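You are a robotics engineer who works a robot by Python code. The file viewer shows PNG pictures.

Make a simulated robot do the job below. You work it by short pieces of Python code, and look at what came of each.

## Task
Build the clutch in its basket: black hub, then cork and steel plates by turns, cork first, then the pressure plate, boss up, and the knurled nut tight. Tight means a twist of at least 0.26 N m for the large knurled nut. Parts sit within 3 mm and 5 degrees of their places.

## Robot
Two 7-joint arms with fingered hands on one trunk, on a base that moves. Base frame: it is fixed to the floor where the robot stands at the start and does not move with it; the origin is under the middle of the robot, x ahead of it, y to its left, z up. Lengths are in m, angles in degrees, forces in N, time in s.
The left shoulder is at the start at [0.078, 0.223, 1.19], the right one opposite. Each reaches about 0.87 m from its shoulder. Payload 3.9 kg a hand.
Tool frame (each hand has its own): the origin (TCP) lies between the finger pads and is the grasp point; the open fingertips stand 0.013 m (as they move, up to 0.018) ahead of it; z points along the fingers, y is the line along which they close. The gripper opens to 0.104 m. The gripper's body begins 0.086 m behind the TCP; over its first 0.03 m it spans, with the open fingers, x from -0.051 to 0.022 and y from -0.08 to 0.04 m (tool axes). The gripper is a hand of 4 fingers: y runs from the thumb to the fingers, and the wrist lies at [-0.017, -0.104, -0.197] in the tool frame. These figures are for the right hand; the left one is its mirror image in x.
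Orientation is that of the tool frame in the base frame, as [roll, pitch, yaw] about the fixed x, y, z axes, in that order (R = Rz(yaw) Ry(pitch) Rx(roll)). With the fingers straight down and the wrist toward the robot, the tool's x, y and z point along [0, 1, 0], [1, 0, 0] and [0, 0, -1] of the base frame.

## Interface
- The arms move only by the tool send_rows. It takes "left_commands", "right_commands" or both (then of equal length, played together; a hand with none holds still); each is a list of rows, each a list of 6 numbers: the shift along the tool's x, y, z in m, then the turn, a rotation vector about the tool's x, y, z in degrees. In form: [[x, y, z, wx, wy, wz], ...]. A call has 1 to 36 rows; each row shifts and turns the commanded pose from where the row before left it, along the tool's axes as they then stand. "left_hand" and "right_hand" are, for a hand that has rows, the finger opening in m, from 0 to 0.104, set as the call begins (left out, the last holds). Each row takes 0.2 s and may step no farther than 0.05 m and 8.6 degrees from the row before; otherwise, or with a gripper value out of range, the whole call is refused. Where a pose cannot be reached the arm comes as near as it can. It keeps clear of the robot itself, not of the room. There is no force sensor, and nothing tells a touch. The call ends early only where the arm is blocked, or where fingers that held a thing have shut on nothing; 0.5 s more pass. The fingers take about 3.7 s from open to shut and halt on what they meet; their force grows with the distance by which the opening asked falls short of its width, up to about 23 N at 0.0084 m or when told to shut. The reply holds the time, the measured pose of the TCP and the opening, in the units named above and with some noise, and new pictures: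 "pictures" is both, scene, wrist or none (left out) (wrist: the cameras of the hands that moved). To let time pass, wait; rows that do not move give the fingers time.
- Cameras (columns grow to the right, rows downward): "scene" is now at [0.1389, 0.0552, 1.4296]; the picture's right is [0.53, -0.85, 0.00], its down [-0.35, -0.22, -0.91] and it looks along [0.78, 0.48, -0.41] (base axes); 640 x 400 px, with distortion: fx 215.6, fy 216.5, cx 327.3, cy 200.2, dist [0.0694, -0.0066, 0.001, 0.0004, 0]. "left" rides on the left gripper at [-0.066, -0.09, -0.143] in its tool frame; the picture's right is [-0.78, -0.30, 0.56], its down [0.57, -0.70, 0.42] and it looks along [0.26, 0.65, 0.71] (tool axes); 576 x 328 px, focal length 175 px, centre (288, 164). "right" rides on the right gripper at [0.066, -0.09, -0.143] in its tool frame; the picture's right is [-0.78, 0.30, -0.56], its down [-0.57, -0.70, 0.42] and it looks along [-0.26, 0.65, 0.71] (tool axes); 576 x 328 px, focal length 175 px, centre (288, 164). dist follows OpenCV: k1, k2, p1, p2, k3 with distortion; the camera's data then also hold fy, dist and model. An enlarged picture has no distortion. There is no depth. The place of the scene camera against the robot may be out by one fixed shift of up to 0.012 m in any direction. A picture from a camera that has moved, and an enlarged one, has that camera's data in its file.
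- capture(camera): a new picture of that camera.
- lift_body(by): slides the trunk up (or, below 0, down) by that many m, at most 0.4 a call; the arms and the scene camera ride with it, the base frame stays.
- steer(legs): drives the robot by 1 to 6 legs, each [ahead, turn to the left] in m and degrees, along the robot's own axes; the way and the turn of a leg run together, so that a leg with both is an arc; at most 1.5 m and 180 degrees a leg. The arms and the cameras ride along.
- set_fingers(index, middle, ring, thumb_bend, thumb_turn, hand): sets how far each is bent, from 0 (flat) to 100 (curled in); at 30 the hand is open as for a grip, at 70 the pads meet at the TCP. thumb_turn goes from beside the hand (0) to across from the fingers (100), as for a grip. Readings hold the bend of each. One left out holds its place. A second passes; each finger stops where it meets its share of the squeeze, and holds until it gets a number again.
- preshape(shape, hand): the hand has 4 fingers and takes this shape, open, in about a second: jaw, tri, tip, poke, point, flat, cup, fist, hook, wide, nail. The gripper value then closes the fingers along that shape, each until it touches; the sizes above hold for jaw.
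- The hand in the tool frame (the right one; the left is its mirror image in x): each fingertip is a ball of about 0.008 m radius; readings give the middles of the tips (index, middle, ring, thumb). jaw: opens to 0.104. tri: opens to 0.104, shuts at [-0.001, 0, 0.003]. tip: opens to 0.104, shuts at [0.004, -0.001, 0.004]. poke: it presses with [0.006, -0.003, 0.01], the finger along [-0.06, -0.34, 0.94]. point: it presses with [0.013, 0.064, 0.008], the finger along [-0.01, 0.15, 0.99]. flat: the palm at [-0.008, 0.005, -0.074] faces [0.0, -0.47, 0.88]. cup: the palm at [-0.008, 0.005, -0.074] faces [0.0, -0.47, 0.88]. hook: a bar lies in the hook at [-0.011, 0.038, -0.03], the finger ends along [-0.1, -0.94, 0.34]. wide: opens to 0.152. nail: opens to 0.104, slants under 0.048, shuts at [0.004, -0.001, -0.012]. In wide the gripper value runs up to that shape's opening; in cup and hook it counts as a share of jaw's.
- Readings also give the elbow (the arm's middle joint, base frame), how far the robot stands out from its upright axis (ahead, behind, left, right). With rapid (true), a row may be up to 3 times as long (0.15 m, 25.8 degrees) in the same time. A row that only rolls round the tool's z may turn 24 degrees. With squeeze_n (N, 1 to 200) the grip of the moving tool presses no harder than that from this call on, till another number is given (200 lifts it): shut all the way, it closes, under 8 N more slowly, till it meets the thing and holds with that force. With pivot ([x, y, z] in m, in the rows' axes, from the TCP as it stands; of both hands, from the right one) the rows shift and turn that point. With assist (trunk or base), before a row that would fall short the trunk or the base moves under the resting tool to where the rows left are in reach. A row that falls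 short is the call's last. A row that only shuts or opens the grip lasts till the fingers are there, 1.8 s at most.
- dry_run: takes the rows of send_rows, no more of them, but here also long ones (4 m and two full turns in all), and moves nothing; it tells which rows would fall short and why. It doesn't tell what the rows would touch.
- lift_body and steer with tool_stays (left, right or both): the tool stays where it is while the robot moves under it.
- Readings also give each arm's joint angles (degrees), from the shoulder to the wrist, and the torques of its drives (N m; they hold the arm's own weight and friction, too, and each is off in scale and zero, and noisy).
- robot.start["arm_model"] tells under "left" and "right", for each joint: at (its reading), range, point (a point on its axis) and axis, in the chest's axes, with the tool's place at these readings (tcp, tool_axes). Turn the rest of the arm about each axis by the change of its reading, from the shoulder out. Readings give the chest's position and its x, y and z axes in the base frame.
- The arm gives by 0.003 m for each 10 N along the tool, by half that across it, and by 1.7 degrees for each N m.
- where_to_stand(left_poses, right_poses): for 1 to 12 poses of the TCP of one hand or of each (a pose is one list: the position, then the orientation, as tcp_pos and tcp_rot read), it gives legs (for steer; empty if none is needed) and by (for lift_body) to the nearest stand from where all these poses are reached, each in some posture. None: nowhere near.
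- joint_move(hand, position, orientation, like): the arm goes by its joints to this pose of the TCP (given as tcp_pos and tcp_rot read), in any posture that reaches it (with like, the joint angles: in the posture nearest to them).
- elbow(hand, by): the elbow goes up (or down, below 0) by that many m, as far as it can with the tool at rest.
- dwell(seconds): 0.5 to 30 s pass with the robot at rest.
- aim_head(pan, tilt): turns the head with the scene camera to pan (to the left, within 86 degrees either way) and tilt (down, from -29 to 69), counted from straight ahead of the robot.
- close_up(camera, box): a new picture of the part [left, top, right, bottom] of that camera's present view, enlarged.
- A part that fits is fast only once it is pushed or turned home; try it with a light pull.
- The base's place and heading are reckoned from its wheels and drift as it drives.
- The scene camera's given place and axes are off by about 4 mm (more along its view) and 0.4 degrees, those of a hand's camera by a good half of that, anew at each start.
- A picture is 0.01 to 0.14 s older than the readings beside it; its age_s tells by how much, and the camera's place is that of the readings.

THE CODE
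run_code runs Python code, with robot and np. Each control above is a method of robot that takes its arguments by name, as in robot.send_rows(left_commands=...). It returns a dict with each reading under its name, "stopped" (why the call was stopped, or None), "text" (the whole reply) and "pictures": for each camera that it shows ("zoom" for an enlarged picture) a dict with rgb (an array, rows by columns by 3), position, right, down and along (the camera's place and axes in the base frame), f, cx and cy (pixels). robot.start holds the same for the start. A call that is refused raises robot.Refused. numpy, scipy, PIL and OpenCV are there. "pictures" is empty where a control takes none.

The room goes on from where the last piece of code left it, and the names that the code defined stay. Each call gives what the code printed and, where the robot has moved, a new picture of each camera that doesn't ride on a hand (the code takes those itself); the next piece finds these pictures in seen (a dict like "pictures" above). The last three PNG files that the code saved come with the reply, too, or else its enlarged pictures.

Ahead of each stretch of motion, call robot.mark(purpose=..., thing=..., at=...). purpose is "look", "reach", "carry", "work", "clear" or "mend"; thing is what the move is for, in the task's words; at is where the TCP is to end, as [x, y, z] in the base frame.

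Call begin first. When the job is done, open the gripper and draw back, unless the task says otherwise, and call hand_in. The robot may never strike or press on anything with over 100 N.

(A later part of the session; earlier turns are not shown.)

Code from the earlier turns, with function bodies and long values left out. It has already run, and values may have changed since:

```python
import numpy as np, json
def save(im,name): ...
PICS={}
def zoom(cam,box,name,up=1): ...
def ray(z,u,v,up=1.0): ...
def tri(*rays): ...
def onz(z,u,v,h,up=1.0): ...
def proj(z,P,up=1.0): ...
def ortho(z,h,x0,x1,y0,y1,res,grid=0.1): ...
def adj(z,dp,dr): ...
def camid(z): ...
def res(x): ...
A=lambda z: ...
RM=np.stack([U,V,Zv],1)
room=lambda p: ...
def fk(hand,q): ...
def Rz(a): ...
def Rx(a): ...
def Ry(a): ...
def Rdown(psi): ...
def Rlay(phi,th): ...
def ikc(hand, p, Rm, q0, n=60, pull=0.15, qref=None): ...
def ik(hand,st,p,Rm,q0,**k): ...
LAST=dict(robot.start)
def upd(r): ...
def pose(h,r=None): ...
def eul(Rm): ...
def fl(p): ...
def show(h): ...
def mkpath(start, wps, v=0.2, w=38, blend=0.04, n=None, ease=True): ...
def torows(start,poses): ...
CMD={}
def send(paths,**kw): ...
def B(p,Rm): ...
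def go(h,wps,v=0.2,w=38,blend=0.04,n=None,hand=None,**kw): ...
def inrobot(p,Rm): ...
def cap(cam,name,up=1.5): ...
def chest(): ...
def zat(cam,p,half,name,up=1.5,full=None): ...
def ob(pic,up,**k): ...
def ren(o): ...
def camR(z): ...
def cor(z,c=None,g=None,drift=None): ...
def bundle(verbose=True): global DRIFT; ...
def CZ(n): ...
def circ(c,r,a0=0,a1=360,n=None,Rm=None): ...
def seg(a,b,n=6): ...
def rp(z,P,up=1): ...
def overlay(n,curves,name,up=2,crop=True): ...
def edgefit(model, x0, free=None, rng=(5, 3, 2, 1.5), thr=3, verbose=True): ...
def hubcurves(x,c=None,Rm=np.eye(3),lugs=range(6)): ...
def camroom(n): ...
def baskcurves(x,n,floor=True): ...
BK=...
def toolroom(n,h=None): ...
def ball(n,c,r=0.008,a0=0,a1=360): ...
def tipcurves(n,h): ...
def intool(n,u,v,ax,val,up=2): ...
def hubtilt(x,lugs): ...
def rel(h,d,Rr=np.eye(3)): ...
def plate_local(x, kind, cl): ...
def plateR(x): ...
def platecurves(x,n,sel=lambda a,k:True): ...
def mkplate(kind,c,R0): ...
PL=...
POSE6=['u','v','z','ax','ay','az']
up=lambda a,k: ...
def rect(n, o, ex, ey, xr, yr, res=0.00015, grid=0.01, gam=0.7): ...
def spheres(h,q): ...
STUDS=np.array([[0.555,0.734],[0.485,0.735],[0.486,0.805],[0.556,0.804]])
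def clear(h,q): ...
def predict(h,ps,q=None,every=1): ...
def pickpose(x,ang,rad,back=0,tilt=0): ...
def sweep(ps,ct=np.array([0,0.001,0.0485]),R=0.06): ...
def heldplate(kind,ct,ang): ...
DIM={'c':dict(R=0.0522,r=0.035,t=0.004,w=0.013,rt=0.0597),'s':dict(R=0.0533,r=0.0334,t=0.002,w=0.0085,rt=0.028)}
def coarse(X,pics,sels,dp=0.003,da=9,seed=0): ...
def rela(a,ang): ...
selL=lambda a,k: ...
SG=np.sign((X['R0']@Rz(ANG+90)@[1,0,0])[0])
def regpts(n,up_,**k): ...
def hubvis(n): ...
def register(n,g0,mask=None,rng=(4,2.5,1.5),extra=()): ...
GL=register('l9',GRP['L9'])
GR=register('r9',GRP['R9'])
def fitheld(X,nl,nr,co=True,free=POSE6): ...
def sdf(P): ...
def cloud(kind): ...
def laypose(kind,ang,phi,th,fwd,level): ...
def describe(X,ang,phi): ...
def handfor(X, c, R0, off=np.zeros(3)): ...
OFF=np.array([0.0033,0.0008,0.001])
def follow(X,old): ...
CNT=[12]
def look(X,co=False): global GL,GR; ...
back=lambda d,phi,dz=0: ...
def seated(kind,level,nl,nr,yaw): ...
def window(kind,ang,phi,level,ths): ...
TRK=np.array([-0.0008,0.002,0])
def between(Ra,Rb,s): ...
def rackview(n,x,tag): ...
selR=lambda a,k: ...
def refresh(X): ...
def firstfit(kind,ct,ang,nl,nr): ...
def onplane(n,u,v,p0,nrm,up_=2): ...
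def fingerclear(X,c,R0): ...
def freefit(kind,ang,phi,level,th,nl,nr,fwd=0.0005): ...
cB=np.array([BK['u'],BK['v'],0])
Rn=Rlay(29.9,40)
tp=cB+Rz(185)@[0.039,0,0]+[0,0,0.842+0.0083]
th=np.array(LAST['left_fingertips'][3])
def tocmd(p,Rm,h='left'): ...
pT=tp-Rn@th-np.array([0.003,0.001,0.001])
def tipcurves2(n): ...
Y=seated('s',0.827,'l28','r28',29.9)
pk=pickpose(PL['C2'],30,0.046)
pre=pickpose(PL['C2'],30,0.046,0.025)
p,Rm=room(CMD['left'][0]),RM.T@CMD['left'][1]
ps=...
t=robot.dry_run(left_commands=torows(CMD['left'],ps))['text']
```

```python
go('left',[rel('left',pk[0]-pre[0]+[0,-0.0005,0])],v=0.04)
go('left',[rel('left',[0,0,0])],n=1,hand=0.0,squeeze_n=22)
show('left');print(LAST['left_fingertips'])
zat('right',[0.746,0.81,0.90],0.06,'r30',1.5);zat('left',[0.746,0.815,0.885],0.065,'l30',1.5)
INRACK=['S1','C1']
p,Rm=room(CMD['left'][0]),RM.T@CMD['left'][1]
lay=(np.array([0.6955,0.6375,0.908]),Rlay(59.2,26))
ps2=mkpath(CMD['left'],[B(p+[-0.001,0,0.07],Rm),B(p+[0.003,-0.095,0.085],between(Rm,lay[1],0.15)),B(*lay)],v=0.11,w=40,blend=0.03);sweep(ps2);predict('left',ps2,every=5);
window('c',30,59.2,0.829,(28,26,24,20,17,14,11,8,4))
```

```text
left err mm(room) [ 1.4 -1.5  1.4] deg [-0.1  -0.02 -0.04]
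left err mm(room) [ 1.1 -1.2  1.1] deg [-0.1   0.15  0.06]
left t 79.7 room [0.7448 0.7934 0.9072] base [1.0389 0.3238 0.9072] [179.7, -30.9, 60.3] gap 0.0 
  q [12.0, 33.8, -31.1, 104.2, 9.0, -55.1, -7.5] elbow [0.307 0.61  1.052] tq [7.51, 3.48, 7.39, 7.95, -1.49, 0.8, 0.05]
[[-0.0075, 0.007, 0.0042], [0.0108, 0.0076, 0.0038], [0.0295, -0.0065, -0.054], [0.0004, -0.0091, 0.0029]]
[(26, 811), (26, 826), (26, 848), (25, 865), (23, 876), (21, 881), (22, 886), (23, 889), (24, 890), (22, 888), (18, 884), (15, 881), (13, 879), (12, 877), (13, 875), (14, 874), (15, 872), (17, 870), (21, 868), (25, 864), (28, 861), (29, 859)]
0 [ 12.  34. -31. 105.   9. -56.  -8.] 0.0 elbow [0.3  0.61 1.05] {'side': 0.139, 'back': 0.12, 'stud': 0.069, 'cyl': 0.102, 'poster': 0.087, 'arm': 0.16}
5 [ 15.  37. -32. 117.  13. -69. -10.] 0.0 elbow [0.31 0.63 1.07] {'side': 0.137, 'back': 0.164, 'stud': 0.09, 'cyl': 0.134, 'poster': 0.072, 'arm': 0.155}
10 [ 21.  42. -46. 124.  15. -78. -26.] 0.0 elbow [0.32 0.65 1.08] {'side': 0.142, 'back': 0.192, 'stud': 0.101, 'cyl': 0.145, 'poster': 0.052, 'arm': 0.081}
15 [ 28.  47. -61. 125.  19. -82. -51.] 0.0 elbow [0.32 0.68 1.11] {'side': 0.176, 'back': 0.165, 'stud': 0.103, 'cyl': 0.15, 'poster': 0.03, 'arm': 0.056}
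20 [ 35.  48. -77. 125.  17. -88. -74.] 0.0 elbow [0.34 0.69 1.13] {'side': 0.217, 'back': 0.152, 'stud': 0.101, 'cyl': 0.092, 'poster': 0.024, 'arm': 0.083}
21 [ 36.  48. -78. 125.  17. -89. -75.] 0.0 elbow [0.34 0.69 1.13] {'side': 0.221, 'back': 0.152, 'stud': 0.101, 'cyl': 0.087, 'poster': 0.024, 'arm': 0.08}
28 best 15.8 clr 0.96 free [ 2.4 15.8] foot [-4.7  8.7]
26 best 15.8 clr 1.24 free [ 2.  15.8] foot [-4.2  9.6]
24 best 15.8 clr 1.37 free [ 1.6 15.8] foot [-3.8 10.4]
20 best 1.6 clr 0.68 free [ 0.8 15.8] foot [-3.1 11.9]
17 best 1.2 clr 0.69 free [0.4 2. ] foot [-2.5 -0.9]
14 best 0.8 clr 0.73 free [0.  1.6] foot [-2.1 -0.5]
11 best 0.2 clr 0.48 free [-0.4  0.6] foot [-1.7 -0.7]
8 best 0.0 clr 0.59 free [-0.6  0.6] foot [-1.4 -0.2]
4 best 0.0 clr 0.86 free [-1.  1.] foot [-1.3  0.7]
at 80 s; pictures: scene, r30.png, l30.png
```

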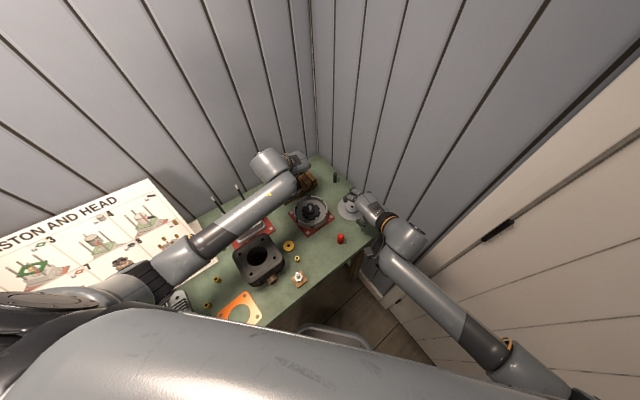

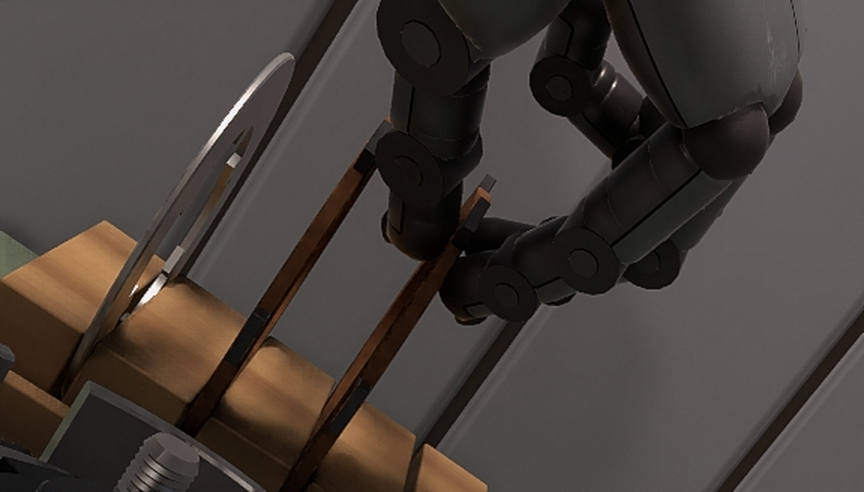

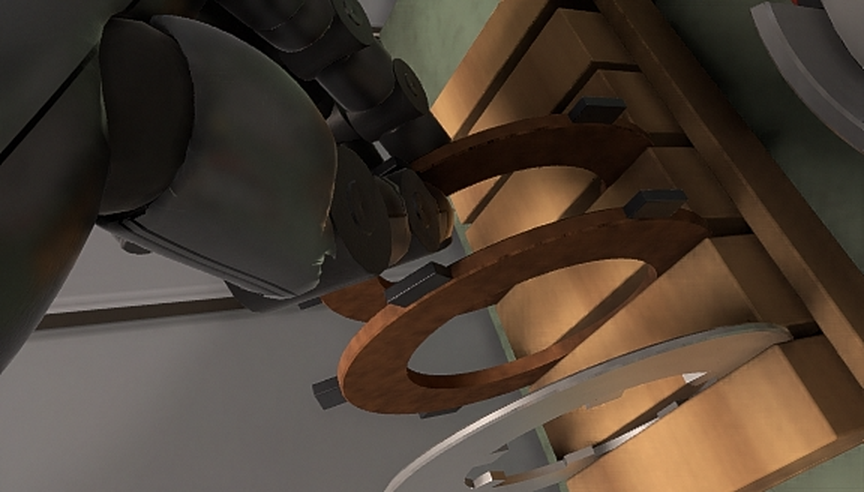

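```python
robot.mark(purpose='carry',thing='cork plate',at=fl(RM@[0.6955,0.6375,0.878]))
send({'left':ps2});show('left');print(LAST['left_fingertips'])
ANG=30
selR=lambda a,k:75<SG*rela(a,ANG) or SG*rela(a,ANG)<-140
zat('right',[0.72,0.665,0.865],0.075,'r31',2);zat('left',[0.72,0.67,0.86],0.075,'l31',2)
register('l31',GL,rng=(6,4,2.5,1.5));register('r31',GR)
X=firstfit('c',[0.0,0.0,0.049],30,'l31','r31');describe(X,30,59.2)
for th in(25,26,27,28): print(th,fingerclear(X,*laypose('c',30,59.2,th,0.003,0.827)))
window('c',30,59.2,0.827,(28,27,26,25))
```

```text
left err mm(room) [ 0.8 -0.5 -0.1] deg [0.14 0.03 0.2 ]
left t 84.4 room [0.6963 0.637  0.9079] base [0.9197 0.2116 0.9079] [-115.9, 0.1, -60.1] gap 0.0 
  q [36.2, 48.0, -77.9, 124.8, 17.7, -89.0, -75.3] elbow [0.346 0.692 1.125] tq [7.2, 2.62, 8.38, 6.2, -1.84, -0.05, -0.07]
[[-0.0075, 0.007, 0.0042], [0.0108, 0.0064, 0.0037], [0.0297, -0.0043, -0.0638], [-0.0007, -0.0074, 0.0034]]
l31 reg [2.3 0.4 1.4] [ 0.   -0.29  0.07] n 269 med 0.45
r31 reg [-0.4  1.1 -1.8] [-0.02  0.15  0.03] n 427 med 0.5
coarse [ 0.0012 -0.0009 -0.0017  0.3693 -2.3225  2.3332] -159.1
{'u': 0.7222, 'v': 0.6759, 'z': 0.8872, 'ax': 0.1383, 'ay': 0.158, 'az': 0.1782} n 222 med 0.26
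{'u': 0.7228, 'v': 0.6764, 'z': 0.8865, 'ax': -0.1878, 'ay': -0.0558, 'az': -0.2776} n 294 med 0.24
fwd 6.9 left 0.7 z 0.8865 yaw 2.4 roll -1.7 tilt 24.5 low 0.8599 clr [np.float64(13.0), np.float64(31.9)]
25 [(56, 1.9), (62, 1.2), (67, 0.5), (73, -0.2), (79, -0.9), (84, -1.6)]
26 [(56, 3.9), (62, 3.3), (67, 2.7), (73, 2.1), (79, 1.4), (84, 0.8)]
27 [(56, 5.8), (62, 5.3), (67, 4.8), (73, 4.3), (78, 3.8), (84, 3.3)]
28 [(56, 7.8), (62, 7.3), (67, 6.9), (73, 6.5), (78, 6.1), (84, 5.7)]
28 best 15.8 clr 0.96 free [ 2.4 15.8] foot [-4.7  8.7]
27 best 15.8 clr 1.1 free [ 2.2 15.8] foot [-4.5  9.1]
26 best 15.8 clr 1.24 free [ 2.  15.8] foot [-4.2  9.6]
25 best 15.8 clr 1.34 free [ 1.8 15.8] foot [-4. 10.]
at 84 s; pictures: scene, l31.png, r31.png
```

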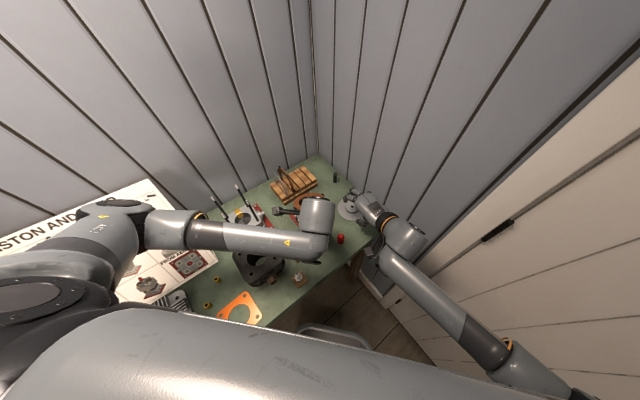

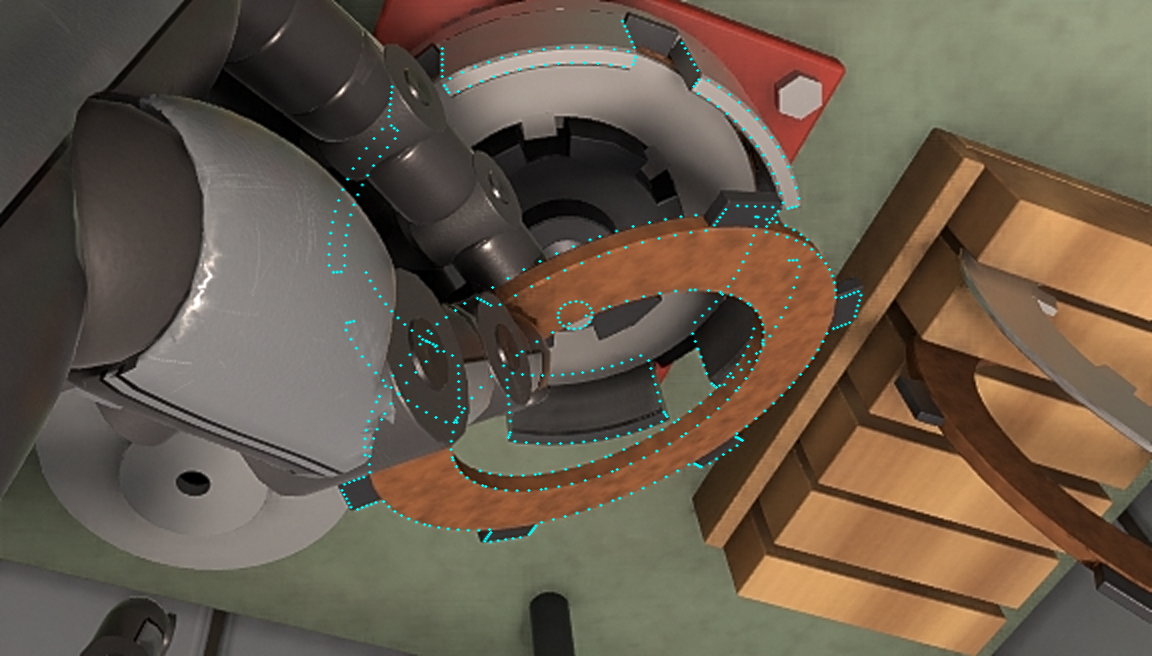

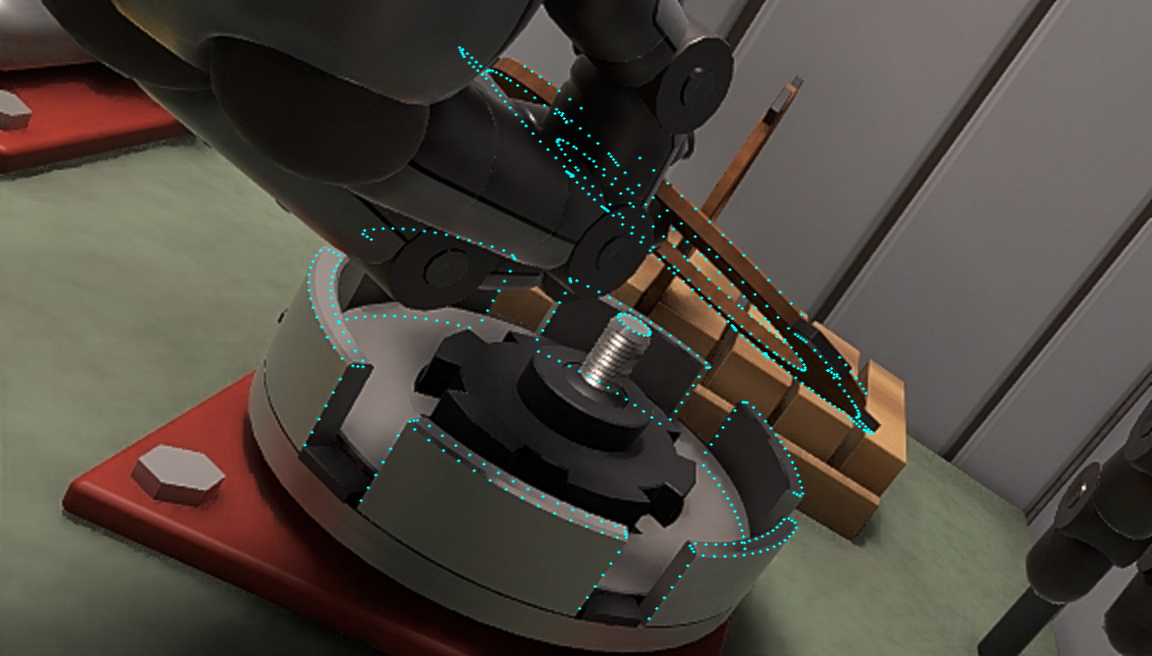

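```python
c,R0=laypose('c',30,59.2,26.5,0.003,0.8272)
go('left',[handfor(X,c+[0,0,0.024],R0,OFF),handfor(X,c+[0,0,0.010],R0,OFF)],v=0.035,w=14,blend=0.004)
X=look(follow(X,X['tool']));describe(X,30,59.2)
```

```text
left err mm(room) [ 1.8 -1.4  1.2] deg [-0.02  0.26  0.38]
l19 reg [ 2.1  1.  -0.2] [-0.03 -0.27  0.09] n 314 med 0.43
r19 reg [-0.3  1.6 -2. ] [-0.05  0.16  0.02] n 319 med 0.56
{'u': 0.7208, 'v': 0.6712, 'z': 0.8658, 'ax': 0.1242, 'ay': -0.1043, 'az': 0.1957} n 306 med 0.33
fwd 1.4 left -0.3 z 0.8658 yaw 0.4 roll 0.1 tilt 26.6 low 0.8375 clr [np.float64(1.0), np.float64(9.5)]
at 86 s; pictures: scene, l19.png, r19.png
```

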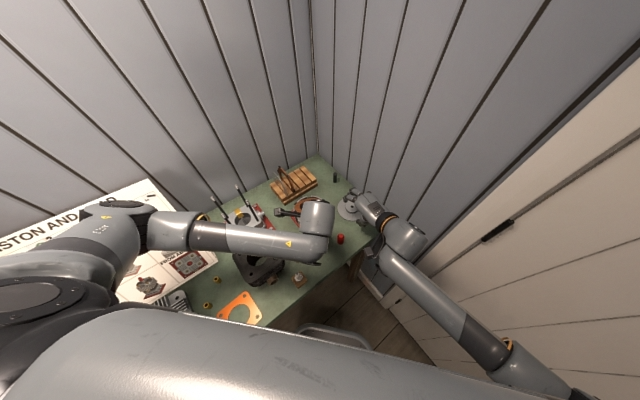

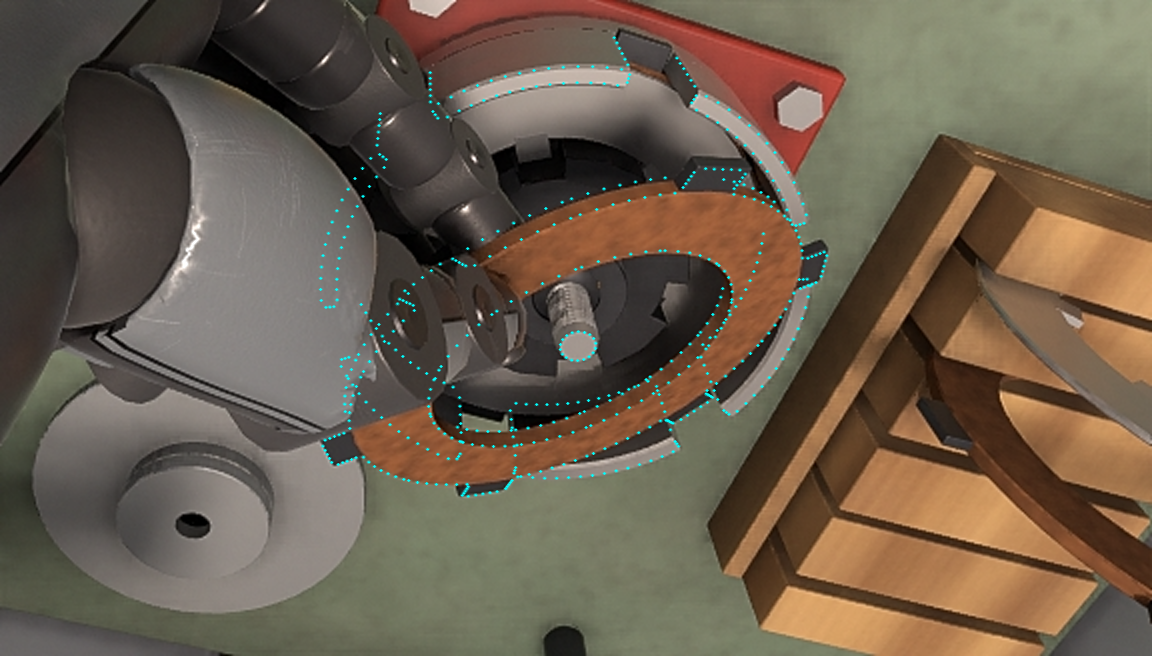

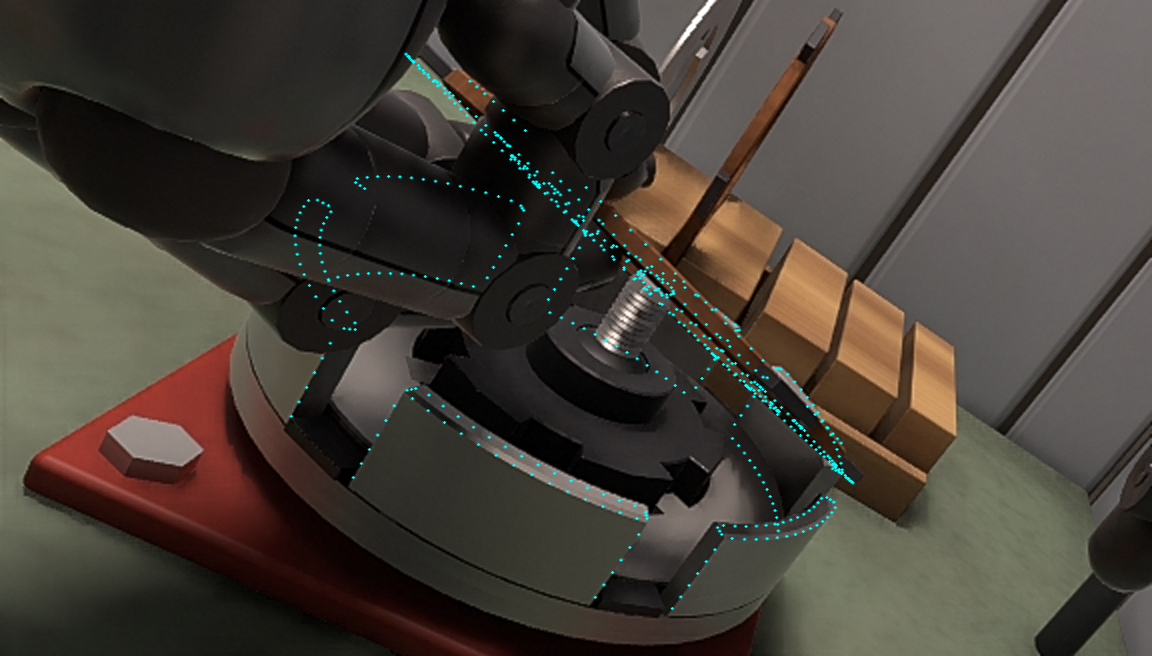

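```python
c2=c+Rz(59.2)@[0.0007,0,0]
go('left',[handfor(X,c2+[0,0,0.009],R0,OFF),handfor(X,c2,R0,OFF)],v=0.018,w=10,blend=0.0015)
X=look(follow(X,X['tool']));describe(X,30,59.2)
```

```text
left err mm(room) [ 0.7 -1.7  1.5] deg [0.17 0.   0.05]
l20 reg [ 3.3  0.2 -0.2] [-0.02 -0.27  0.11] n 310 med 0.34
r20 reg [-0.7  1.8 -2.1] [-0.03  0.13 -0.03] n 319 med 0.58
{'u': 0.7223, 'v': 0.6739, 'z': 0.8544, 'ax': -1.9333, 'ay': -1.3991, 'az': 1.0108} n 291 med 0.27
fwd 4.4 left -0.2 z 0.8544 yaw 0.7 roll -2.3 tilt 27.2 low 0.8254 clr [np.float64(-0.7), np.float64(3.1)]
at 87 s; pictures: scene, l20.png, r20.png
```

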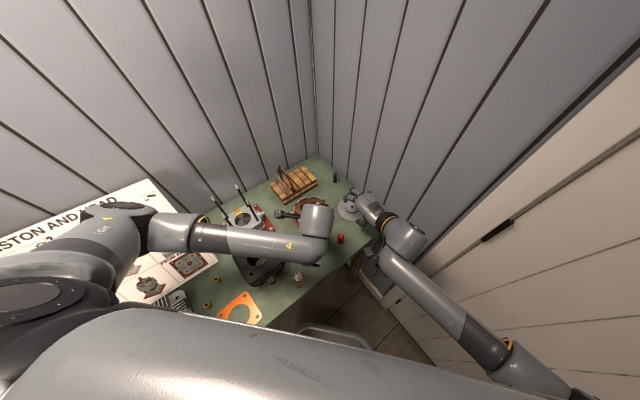

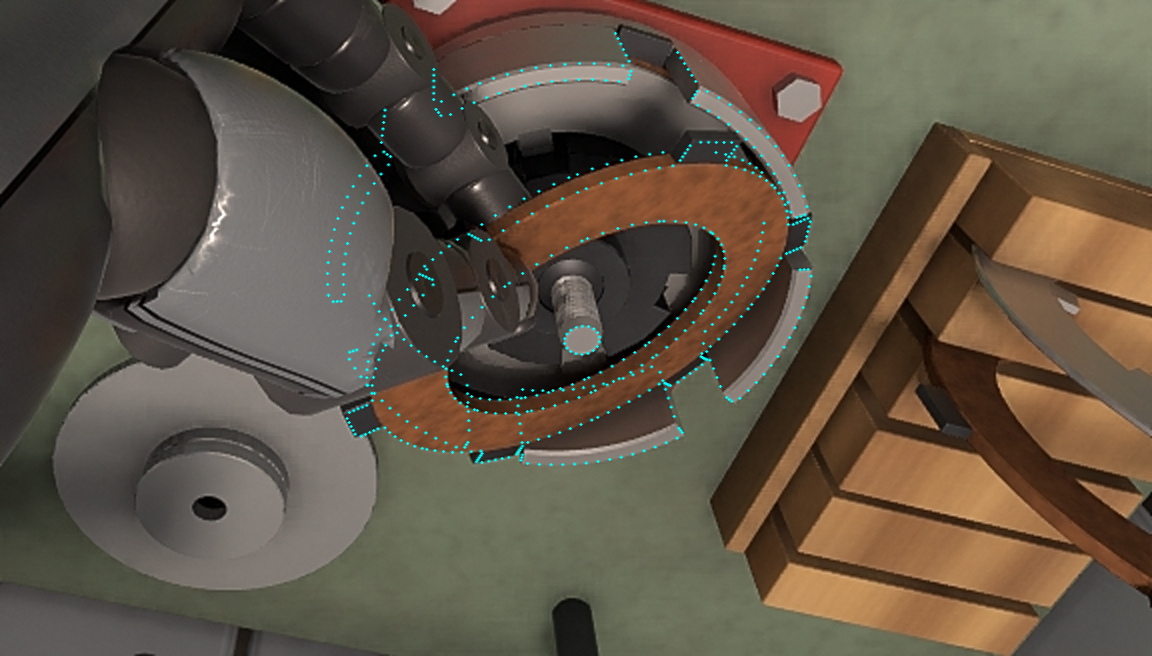

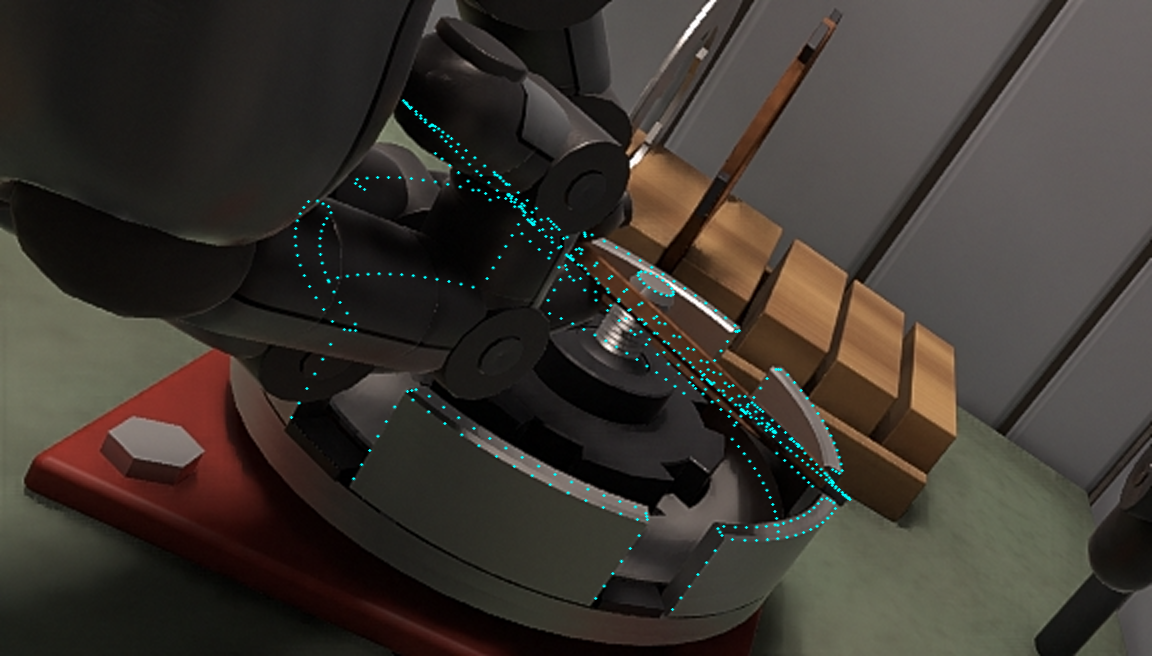

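```python
go('left',[back(0.0015,59.2)],n=2)
CNT[0]=40
X=look(follow(X,X['tool']));describe(X,30,59.2)
zat('right',[0.772,0.672,0.845],0.025,'r42',1.5);
```

```text
left err mm(room) [2.8 0.2 2.2] deg [0.17 0.   0.05]
l41 reg [ 3.   1.4 -0.3] [-0.02 -0.26  0.09] n 303 med 0.37
r41 reg [-0.5  1.8 -1.9] [-0.08  0.09  0.04] n 327 med 0.72
{'u': 0.72, 'v': 0.6714, 'z': 0.8596, 'ax': -1.12, 'ay': 2.3924, 'az': -0.3023} n 238 med 0.74
fwd 1.1 left 0.4 z 0.8596 yaw 0.5 roll -0.8 tilt 29.3 low 0.8288 clr [np.float64(-1.2), np.float64(1.8)]
at 88 s; pictures: scene, l41.png, r41.png, r42.png
```

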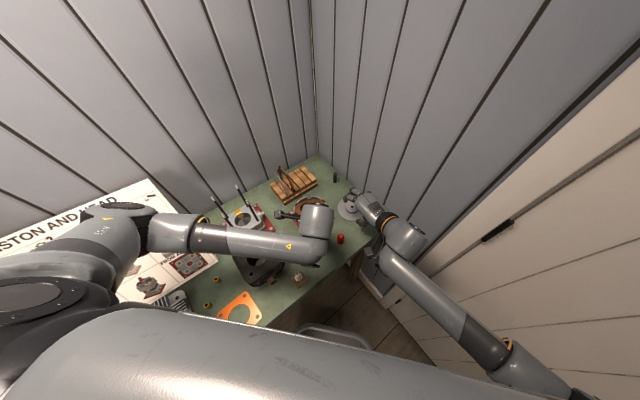

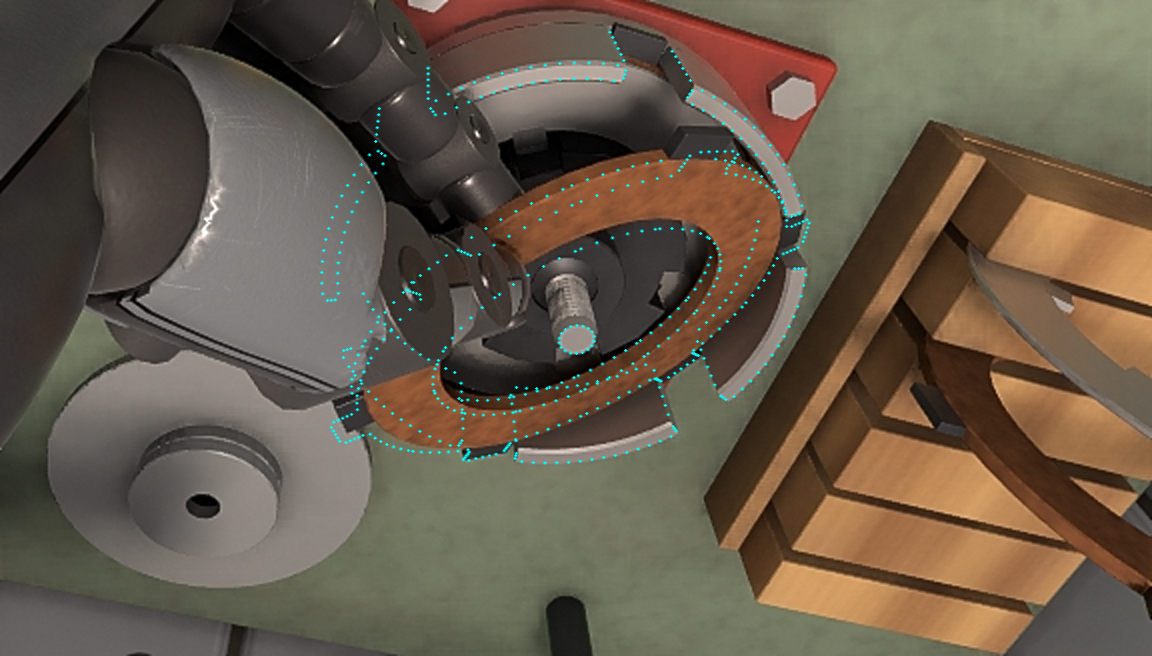

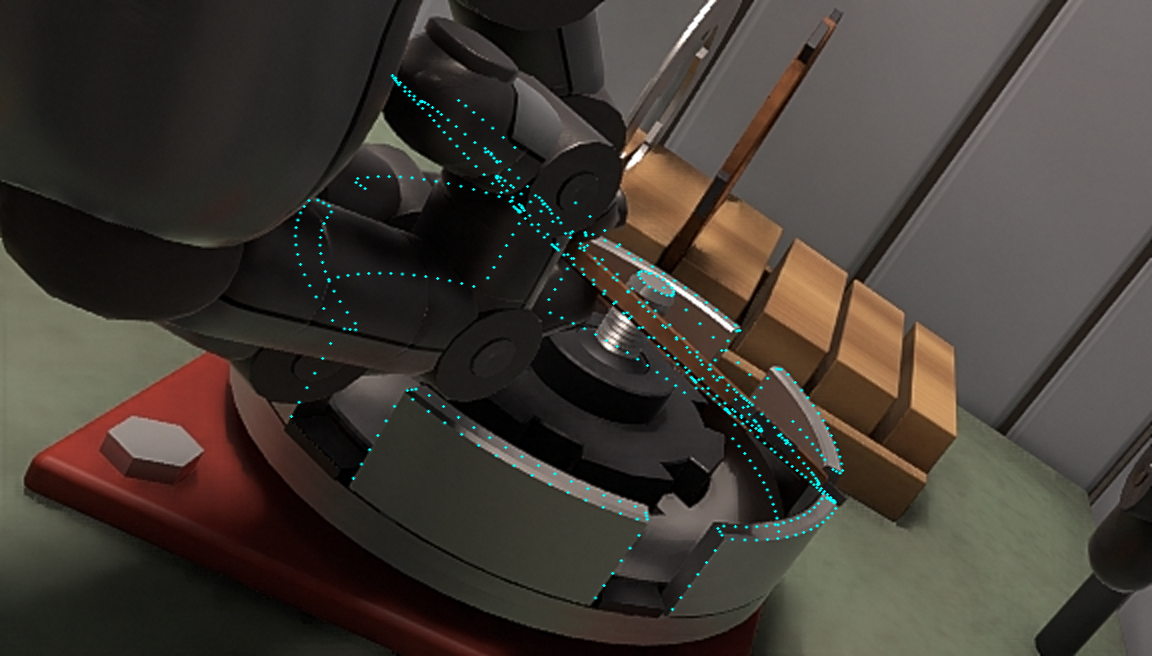

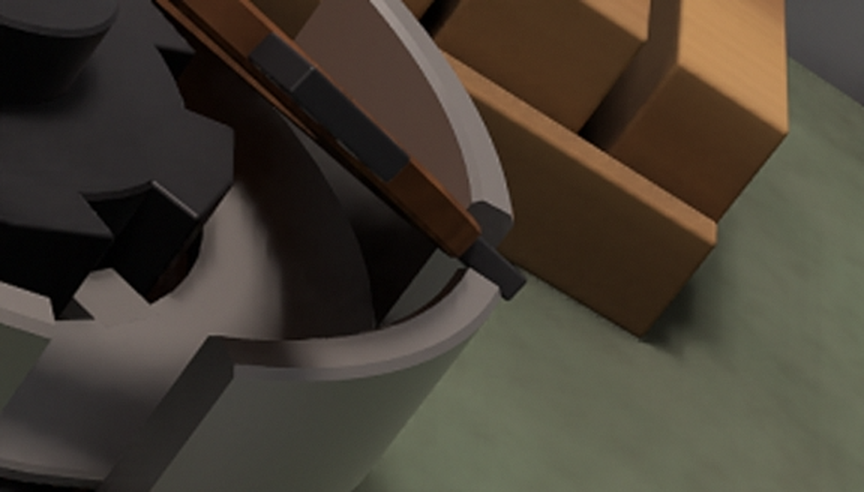

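```python
def campose(n): z=CZ(n);return room(z['position']),RM.T@camR(z)
def followcam(X,n0,n1):
    p0,R0=campose(n0);p1,R1=campose(n1);Q=R1@R0.T
    return mkplate(X['kind'],Q@(np.array([X['u'],X['v'],X['z']])-p0)+p1,Q@plateR(X))
def toolfromcam(n):
    z=PICS[n];Rc=camR(z);return room(np.array(z['position'])+Rc@CT[0]),RM.T@Rc@CT[1]
z=PICS['l6'];CT=(camR(z).T@(z['tool'][0]-z['position']),camR(z).T@z['tool'][1])
for n in('l31','l19','l20','l41'): print(n,toolfromcam(n)[0],toolroom(n)[0])
def look(X,co=True):
    CNT[0]+=1;nl,nr='l%d'%CNT[0],'r%d'%CNT[0]
    zat('right',[0.72,0.665,0.855],0.07,nr,2);zat('left',[0.72,0.67,0.85],0.075,nl,2)
    register(nl,GL);register(nr,GR);X=followcam(X,X['pic'],nl)
    if co: X=refresh(coarse(X,[nl],[selL],dp=0.001,da=4))
    X=refresh(edgefit(lambda x:[(nl,c) for c in platecurves(x,nl,selL)],X,free=POSE6,rng=(2,1.5),thr=2));describe(X,ANG,PHI)
    X=refresh(fitheld(X,nl,nr,False));X['pic']=nl;describe(X,ANG,PHI);print('tool',toolfromcam(nl)[0],toolroom(None,'left')[0]);return X
PHI=59.2;CNT[0]=42
X=refresh(coarse(refresh(X),['l41'],[selL],dp=0.004,da=5));X['pic']='l41'
X=look(X)
```

```text
l31 [0.6978 0.6373 0.9081] [0.6963 0.637  0.9079]
l19 [0.6963 0.6335 0.8901] [0.6953 0.6337 0.8897]
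l20 [0.6959 0.6366 0.8794] [0.6947 0.6357 0.8795]
l41 [0.6956 0.6346 0.879 ] [0.6961 0.6364 0.8802]
coarse [-0.0008  0.0002 -0.004   1.093  -1.9811  0.0091] -153.5
l43 reg [ 3.   1.4 -0.3] [-0.02 -0.25  0.08] n 304 med 0.38
r43 reg [-0.4  1.8 -1.9] [-0.07  0.1   0.04] n 326 med 0.71
coarse [ 0.0007 -0.0001 -0.001   0.3043 -0.1792  0.2584] -159.7
{'u': 0.7214, 'v': 0.6729, 'z': 0.8547, 'ax': 0.1304, 'ay': -0.4132, 'az': -0.0047} n 219 med 0.26
fwd 3.1 left -0.0 z 0.8547 yaw 0.6 roll -2.3 tilt 26.7 low 0.8261 clr [np.float64(0.3), np.float64(2.0)]
{'u': 0.7211, 'v': 0.6727, 'z': 0.8551, 'ax': 0.0114, 'ay': -0.0554, 'az': 0.0349} n 280 med 0.26
fwd 2.8 left 0.2 z 0.8551 yaw 0.7 roll -2.3 tilt 26.7 low 0.8265 clr [np.float64(0.3), np.float64(1.7)]
tool [0.6956 0.6346 0.879 ] [0.6961 0.6364 0.8802]
at 88 s; pictures: l43.png, r43.png
```

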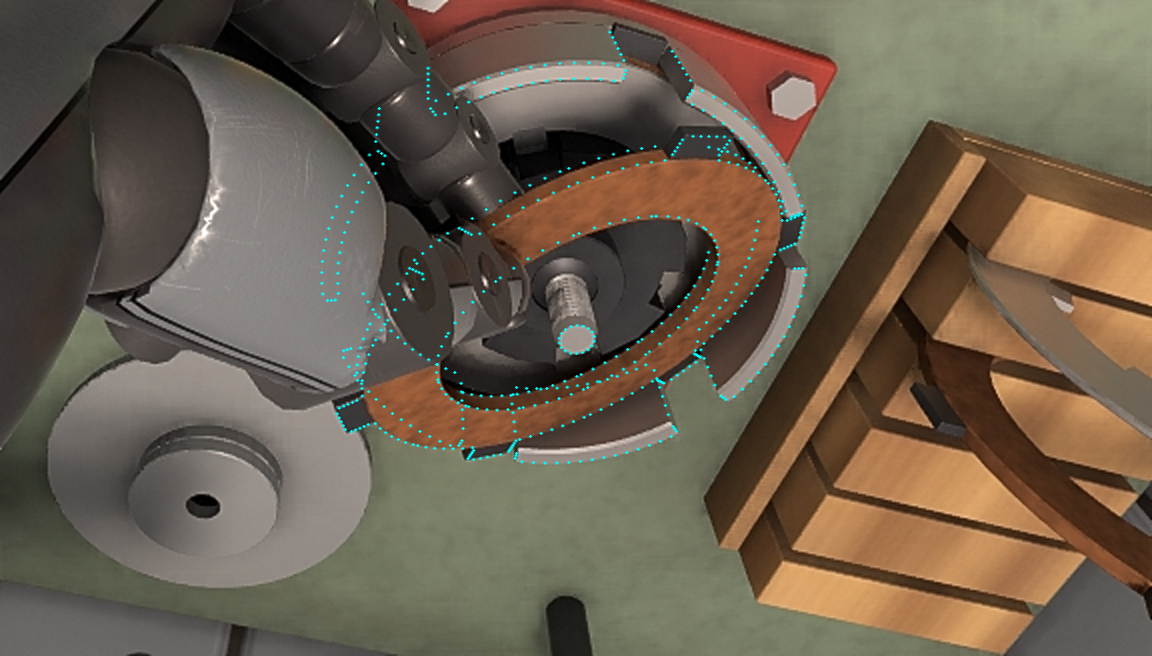

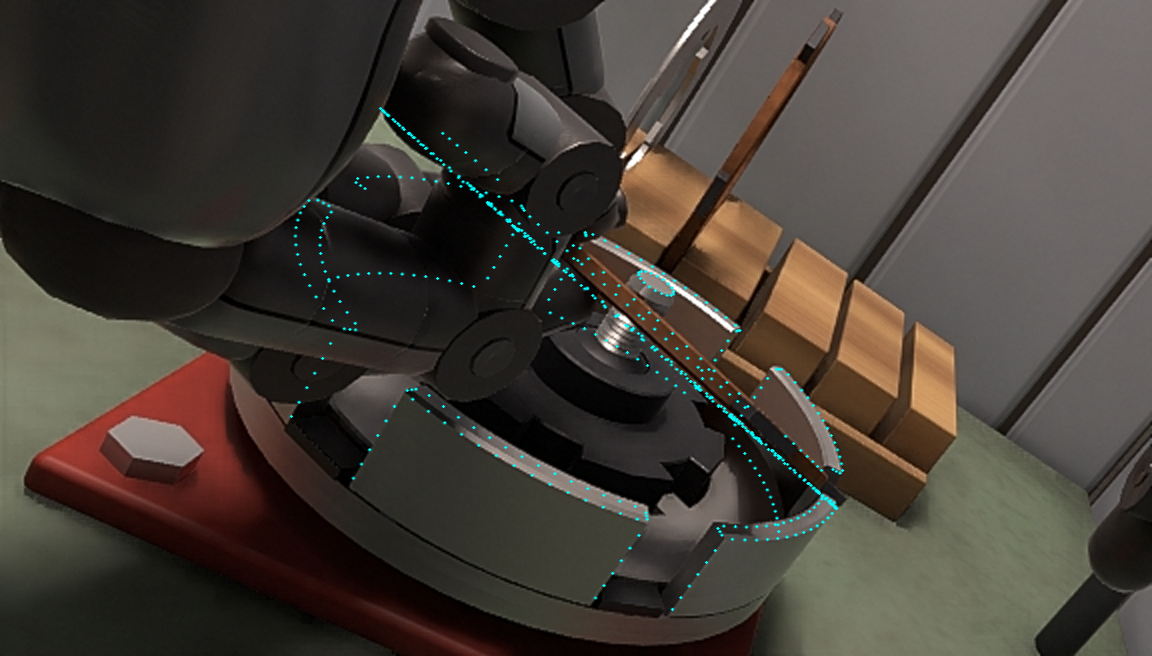

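```python
robot.mark(purpose='clear',thing='cork plate',at=fl(back(0.033,59.2)[0]))
upd(robot.set_fingers(index=69,middle=69,thumb_bend=61,hand='left'));print(LAST['left_fingertips'])
X=look(X)
go('left',[back(0.033,59.2)],v=0.04)
zat('right',[0.72,0.665,0.845],0.07,'r50',2);zat('left',[0.72,0.67,0.84],0.075,'l50',2)
register('l50',GL);register('r50',GR);Y=seated('c',0.829,'l50','r50',29.2)
```

```text
[[-0.0081, 0.0085, 0.0038], [0.0112, 0.007, 0.0041], [0.0296, -0.0036, -0.0654], [0.0048, -0.0188, 0.0027]]
l44 reg [ 2.9  1.5 -0.3] [-0.01 -0.26  0.08] n 309 med 0.37
r44 reg [-0.6  1.9 -2.1] [-0.05  0.1   0.03] n 328 med 0.6
coarse [ 0.0004  0.001   0.0008 -0.4234  0.7487 -0.6064] -132.6
{'u': 0.7218, 'v': 0.6734, 'z': 0.8552, 'ax': 0.1282, 'ay': 0.2164, 'az': 0.5652} n 197 med 0.26
fwd 3.8 left -0.0 z 0.8552 yaw 0.6 roll -1.6 tilt 27.4 low 0.8260 clr [np.float64(-0.2), np.float64(2.4)]
{'u': 0.7211, 'v': 0.6727, 'z': 0.8564, 'ax': -0.1203, 'ay': 0.1644, 'az': 0.0096} n 260 med 0.35
fwd 2.8 left 0.2 z 0.8564 yaw 0.7 roll -1.6 tilt 27.6 low 0.8271 clr [np.float64(0.1), np.float64(1.4)]
tool [0.6957 0.6344 0.8791] [0.696  0.6362 0.8804]
left err mm(room) [0.1 0.2 0.8] deg [0.3  0.03 0.34]
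l50 reg [ 3.4  3.2 -1.8] [-0.02 -0.27  0.09] n 410 med 0.41
r50 reg [-0.3  1.9 -2.2] [-0.02  0.12  0.05] n 381 med 0.51
{'u': 0.7196, 'v': 0.6694, 'z': 0.8311, 'ax': 0.0372, 'ay': 0.4583, 'az': 0.1026} n 290 med 0.48
at 91 s; pictures: scene, r44.png, l50.png, r50.png
```

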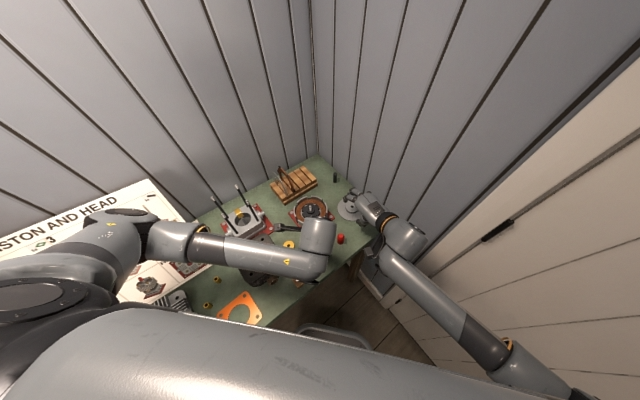

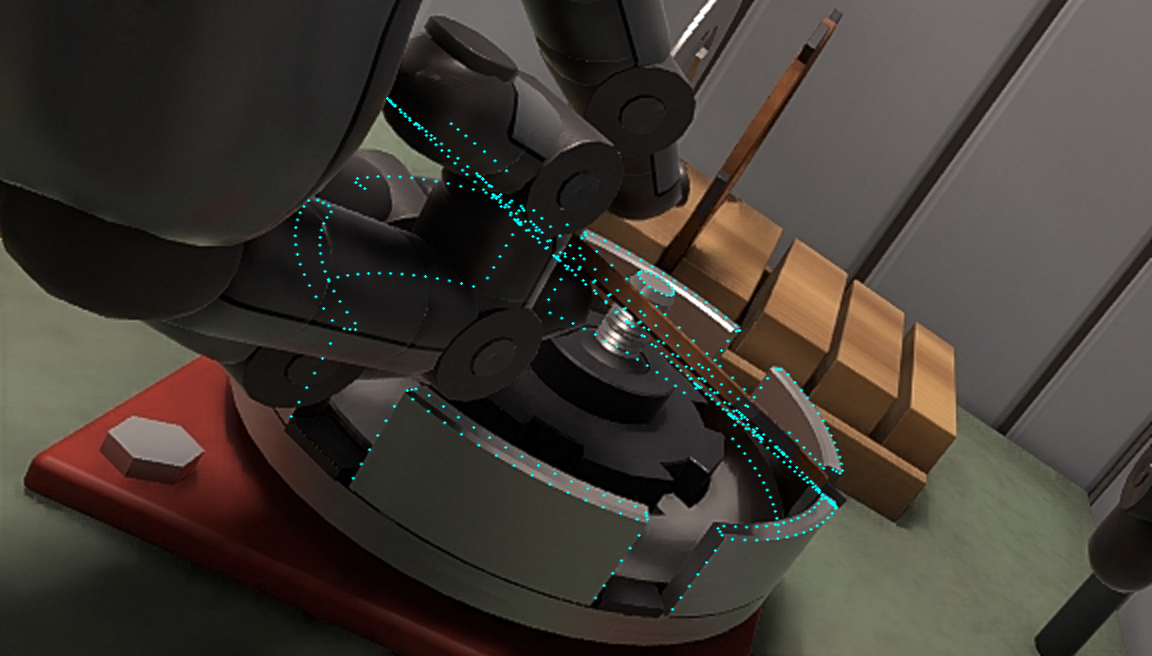

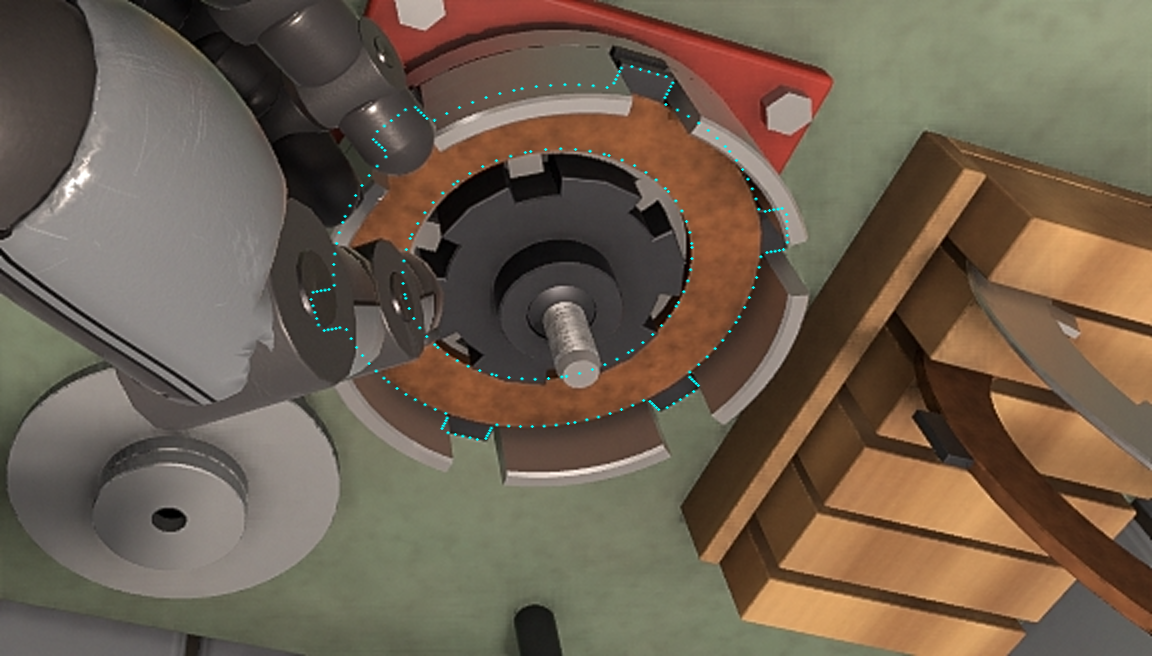

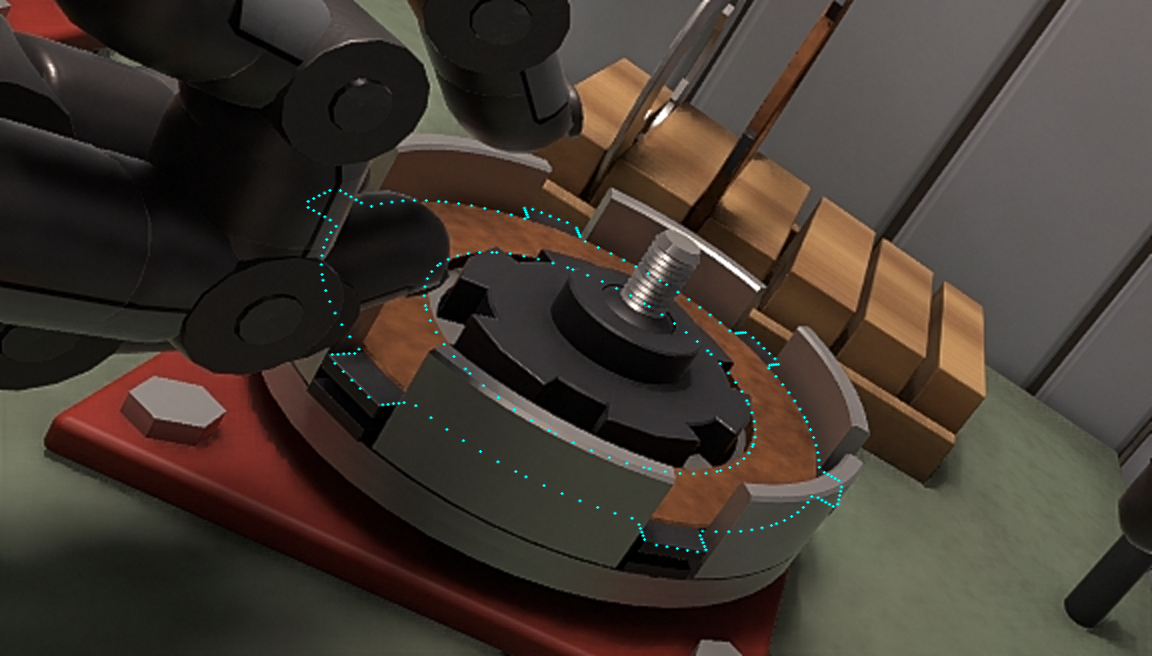

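```python
PL['S1'].update(DIM['s']);PL['S1'].update(u=0.6903,v=0.8193,z=0.8592,ax=-0.5)
PIN=np.array([0.0003,0.005,0.004])
pk=pickpose(PL['S1'],0,0.046,tilt=-13);pre=pickpose(PL['S1'],0,0.046,0.026,tilt=-13);print(pk)
p,Rm=room(CMD['left'][0]),RM.T@CMD['left'][1]
ps=mkpath(CMD['left'],[B([0.69,0.64,0.935],between(Rm,pk[1],0.2)),B([0.70,0.78,0.965],between(Rm,pk[1],0.9)),B(pre[0]+TRK,pre[1])],v=0.15,w=40,blend=0.04)
q=predict('left',ps+[B(*pk)],every=2);print(len(ps),robot.dry_run(left_commands=torows(CMD['left'],ps))['text'][:40])
print(room(tri(*[ray(CZ(n),u,w,1.5) for n,u,w in[('z1',143,228),('z4',127,348),('z3',157,13)]])[0]))
zat('scene',[0.52,0.77,0.92],0.10,'s51',1.5);overlay('s51',[np.c_[STUDS,[0.977]*4]],'s51',1.5);
```

```text
(array([0.6845, 0.8195, 0.908 ]), array([[ 0.016 ,  0.9739,  0.2263],
       [ 0.9998, -0.0136, -0.0121],
       [-0.0087,  0.2264, -0.974 ]]))
0 [ 33.  47. -81. 125.  15. -88. -74.] 0.0 elbow [0.34 0.69 1.12] {'side': 0.237, 'back': 0.159, 'stud': 0.103, 'cyl': 0.066, 'poster': 0.027, 'arm': 0.065}
2 [ 32.  50. -72. 128.  24. -87. -69.] 0.0 elbow [0.33 0.69 1.13] {'side': 0.223, 'back': 0.154, 'stud': 0.108, 'cyl': 0.092, 'poster': 0.025, 'arm': 0.085}
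4 [ 30.  52. -61. 130.  33. -84. -63.] 0.0 elbow [0.32 0.69 1.13] {'side': 0.207, 'back': 0.151, 'stud': 0.115, 'cyl': 0.124, 'poster': 0.025, 'arm': 0.078}
6 [ 27.  54. -52. 128.  41. -80. -57.] 0.0 elbow [0.3  0.69 1.13] {'side': 0.197, 'back': 0.152, 'stud': 0.12, 'cyl': 0.142, 'poster': 0.027, 'arm': 0.087}
8 [ 23.  55. -43. 126.  47. -75. -52.] 0.0 elbow [0.28 0.69 1.13] {'side': 0.191, 'back': 0.156, 'stud': 0.112, 'cyl': 0.156, 'poster': 0.03, 'arm': 0.105}
10 [ 19.  55. -35. 123.  53. -70. -46.] 0.0 elbow [0.27 0.68 1.13] {'side': 0.187, 'back': 0.158, 'stud': 0.102, 'cyl': 0.167, 'poster': 0.034, 'arm': 0.131}
12 [ 16.  54. -28. 120.  59. -66. -40.] 0.0 elbow [0.26 0.68 1.12] {'side': 0.186, 'back': 0.12, 'stud': 0.095, 'cyl': 0.178, 'poster': 0.038, 'arm': 0.161}
14 [ 13.  53. -21. 116.  63. -62. -34.] 0.0 elbow [0.26 0.67 1.12] {'side': 0.188, 'back': 0.087, 'stud': 0.091, 'cyl': 0.185, 'poster': 0.036, 'arm': 0.194}
16 [ 10.  50. -16. 112.  65. -58. -28.] 0.0 elbow [0.25 0.66 1.11] {'side': 0.195, 'back': 0.058, 'stud': 0.086, 'cyl': 0.188, 'poster': 0.029, 'arm': 0.229}
18 [  8.  48. -12. 106.  69. -53. -28.] 0.0 elbow [0.25 0.65 1.1 ] {'side': 0.213, 'back': 0.026, 'stud': 0.053, 'cyl': 0.175, 'poster': 0.019, 'arm': 0.269}
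20 [  7.  46. -13. 101.  70. -50. -30.] 0.0 elbow [0.25 0.64 1.09] {'side': 0.217, 'back': 0.022, 'stud': 0.024, 'cyl': 0.149, 'poster': 0.012, 'arm': 0.272}
20 every row is in reach
left fingertips at
[0.5554 0.7353 0.9764]
at 91 s; pictures: scene, s51.png
```

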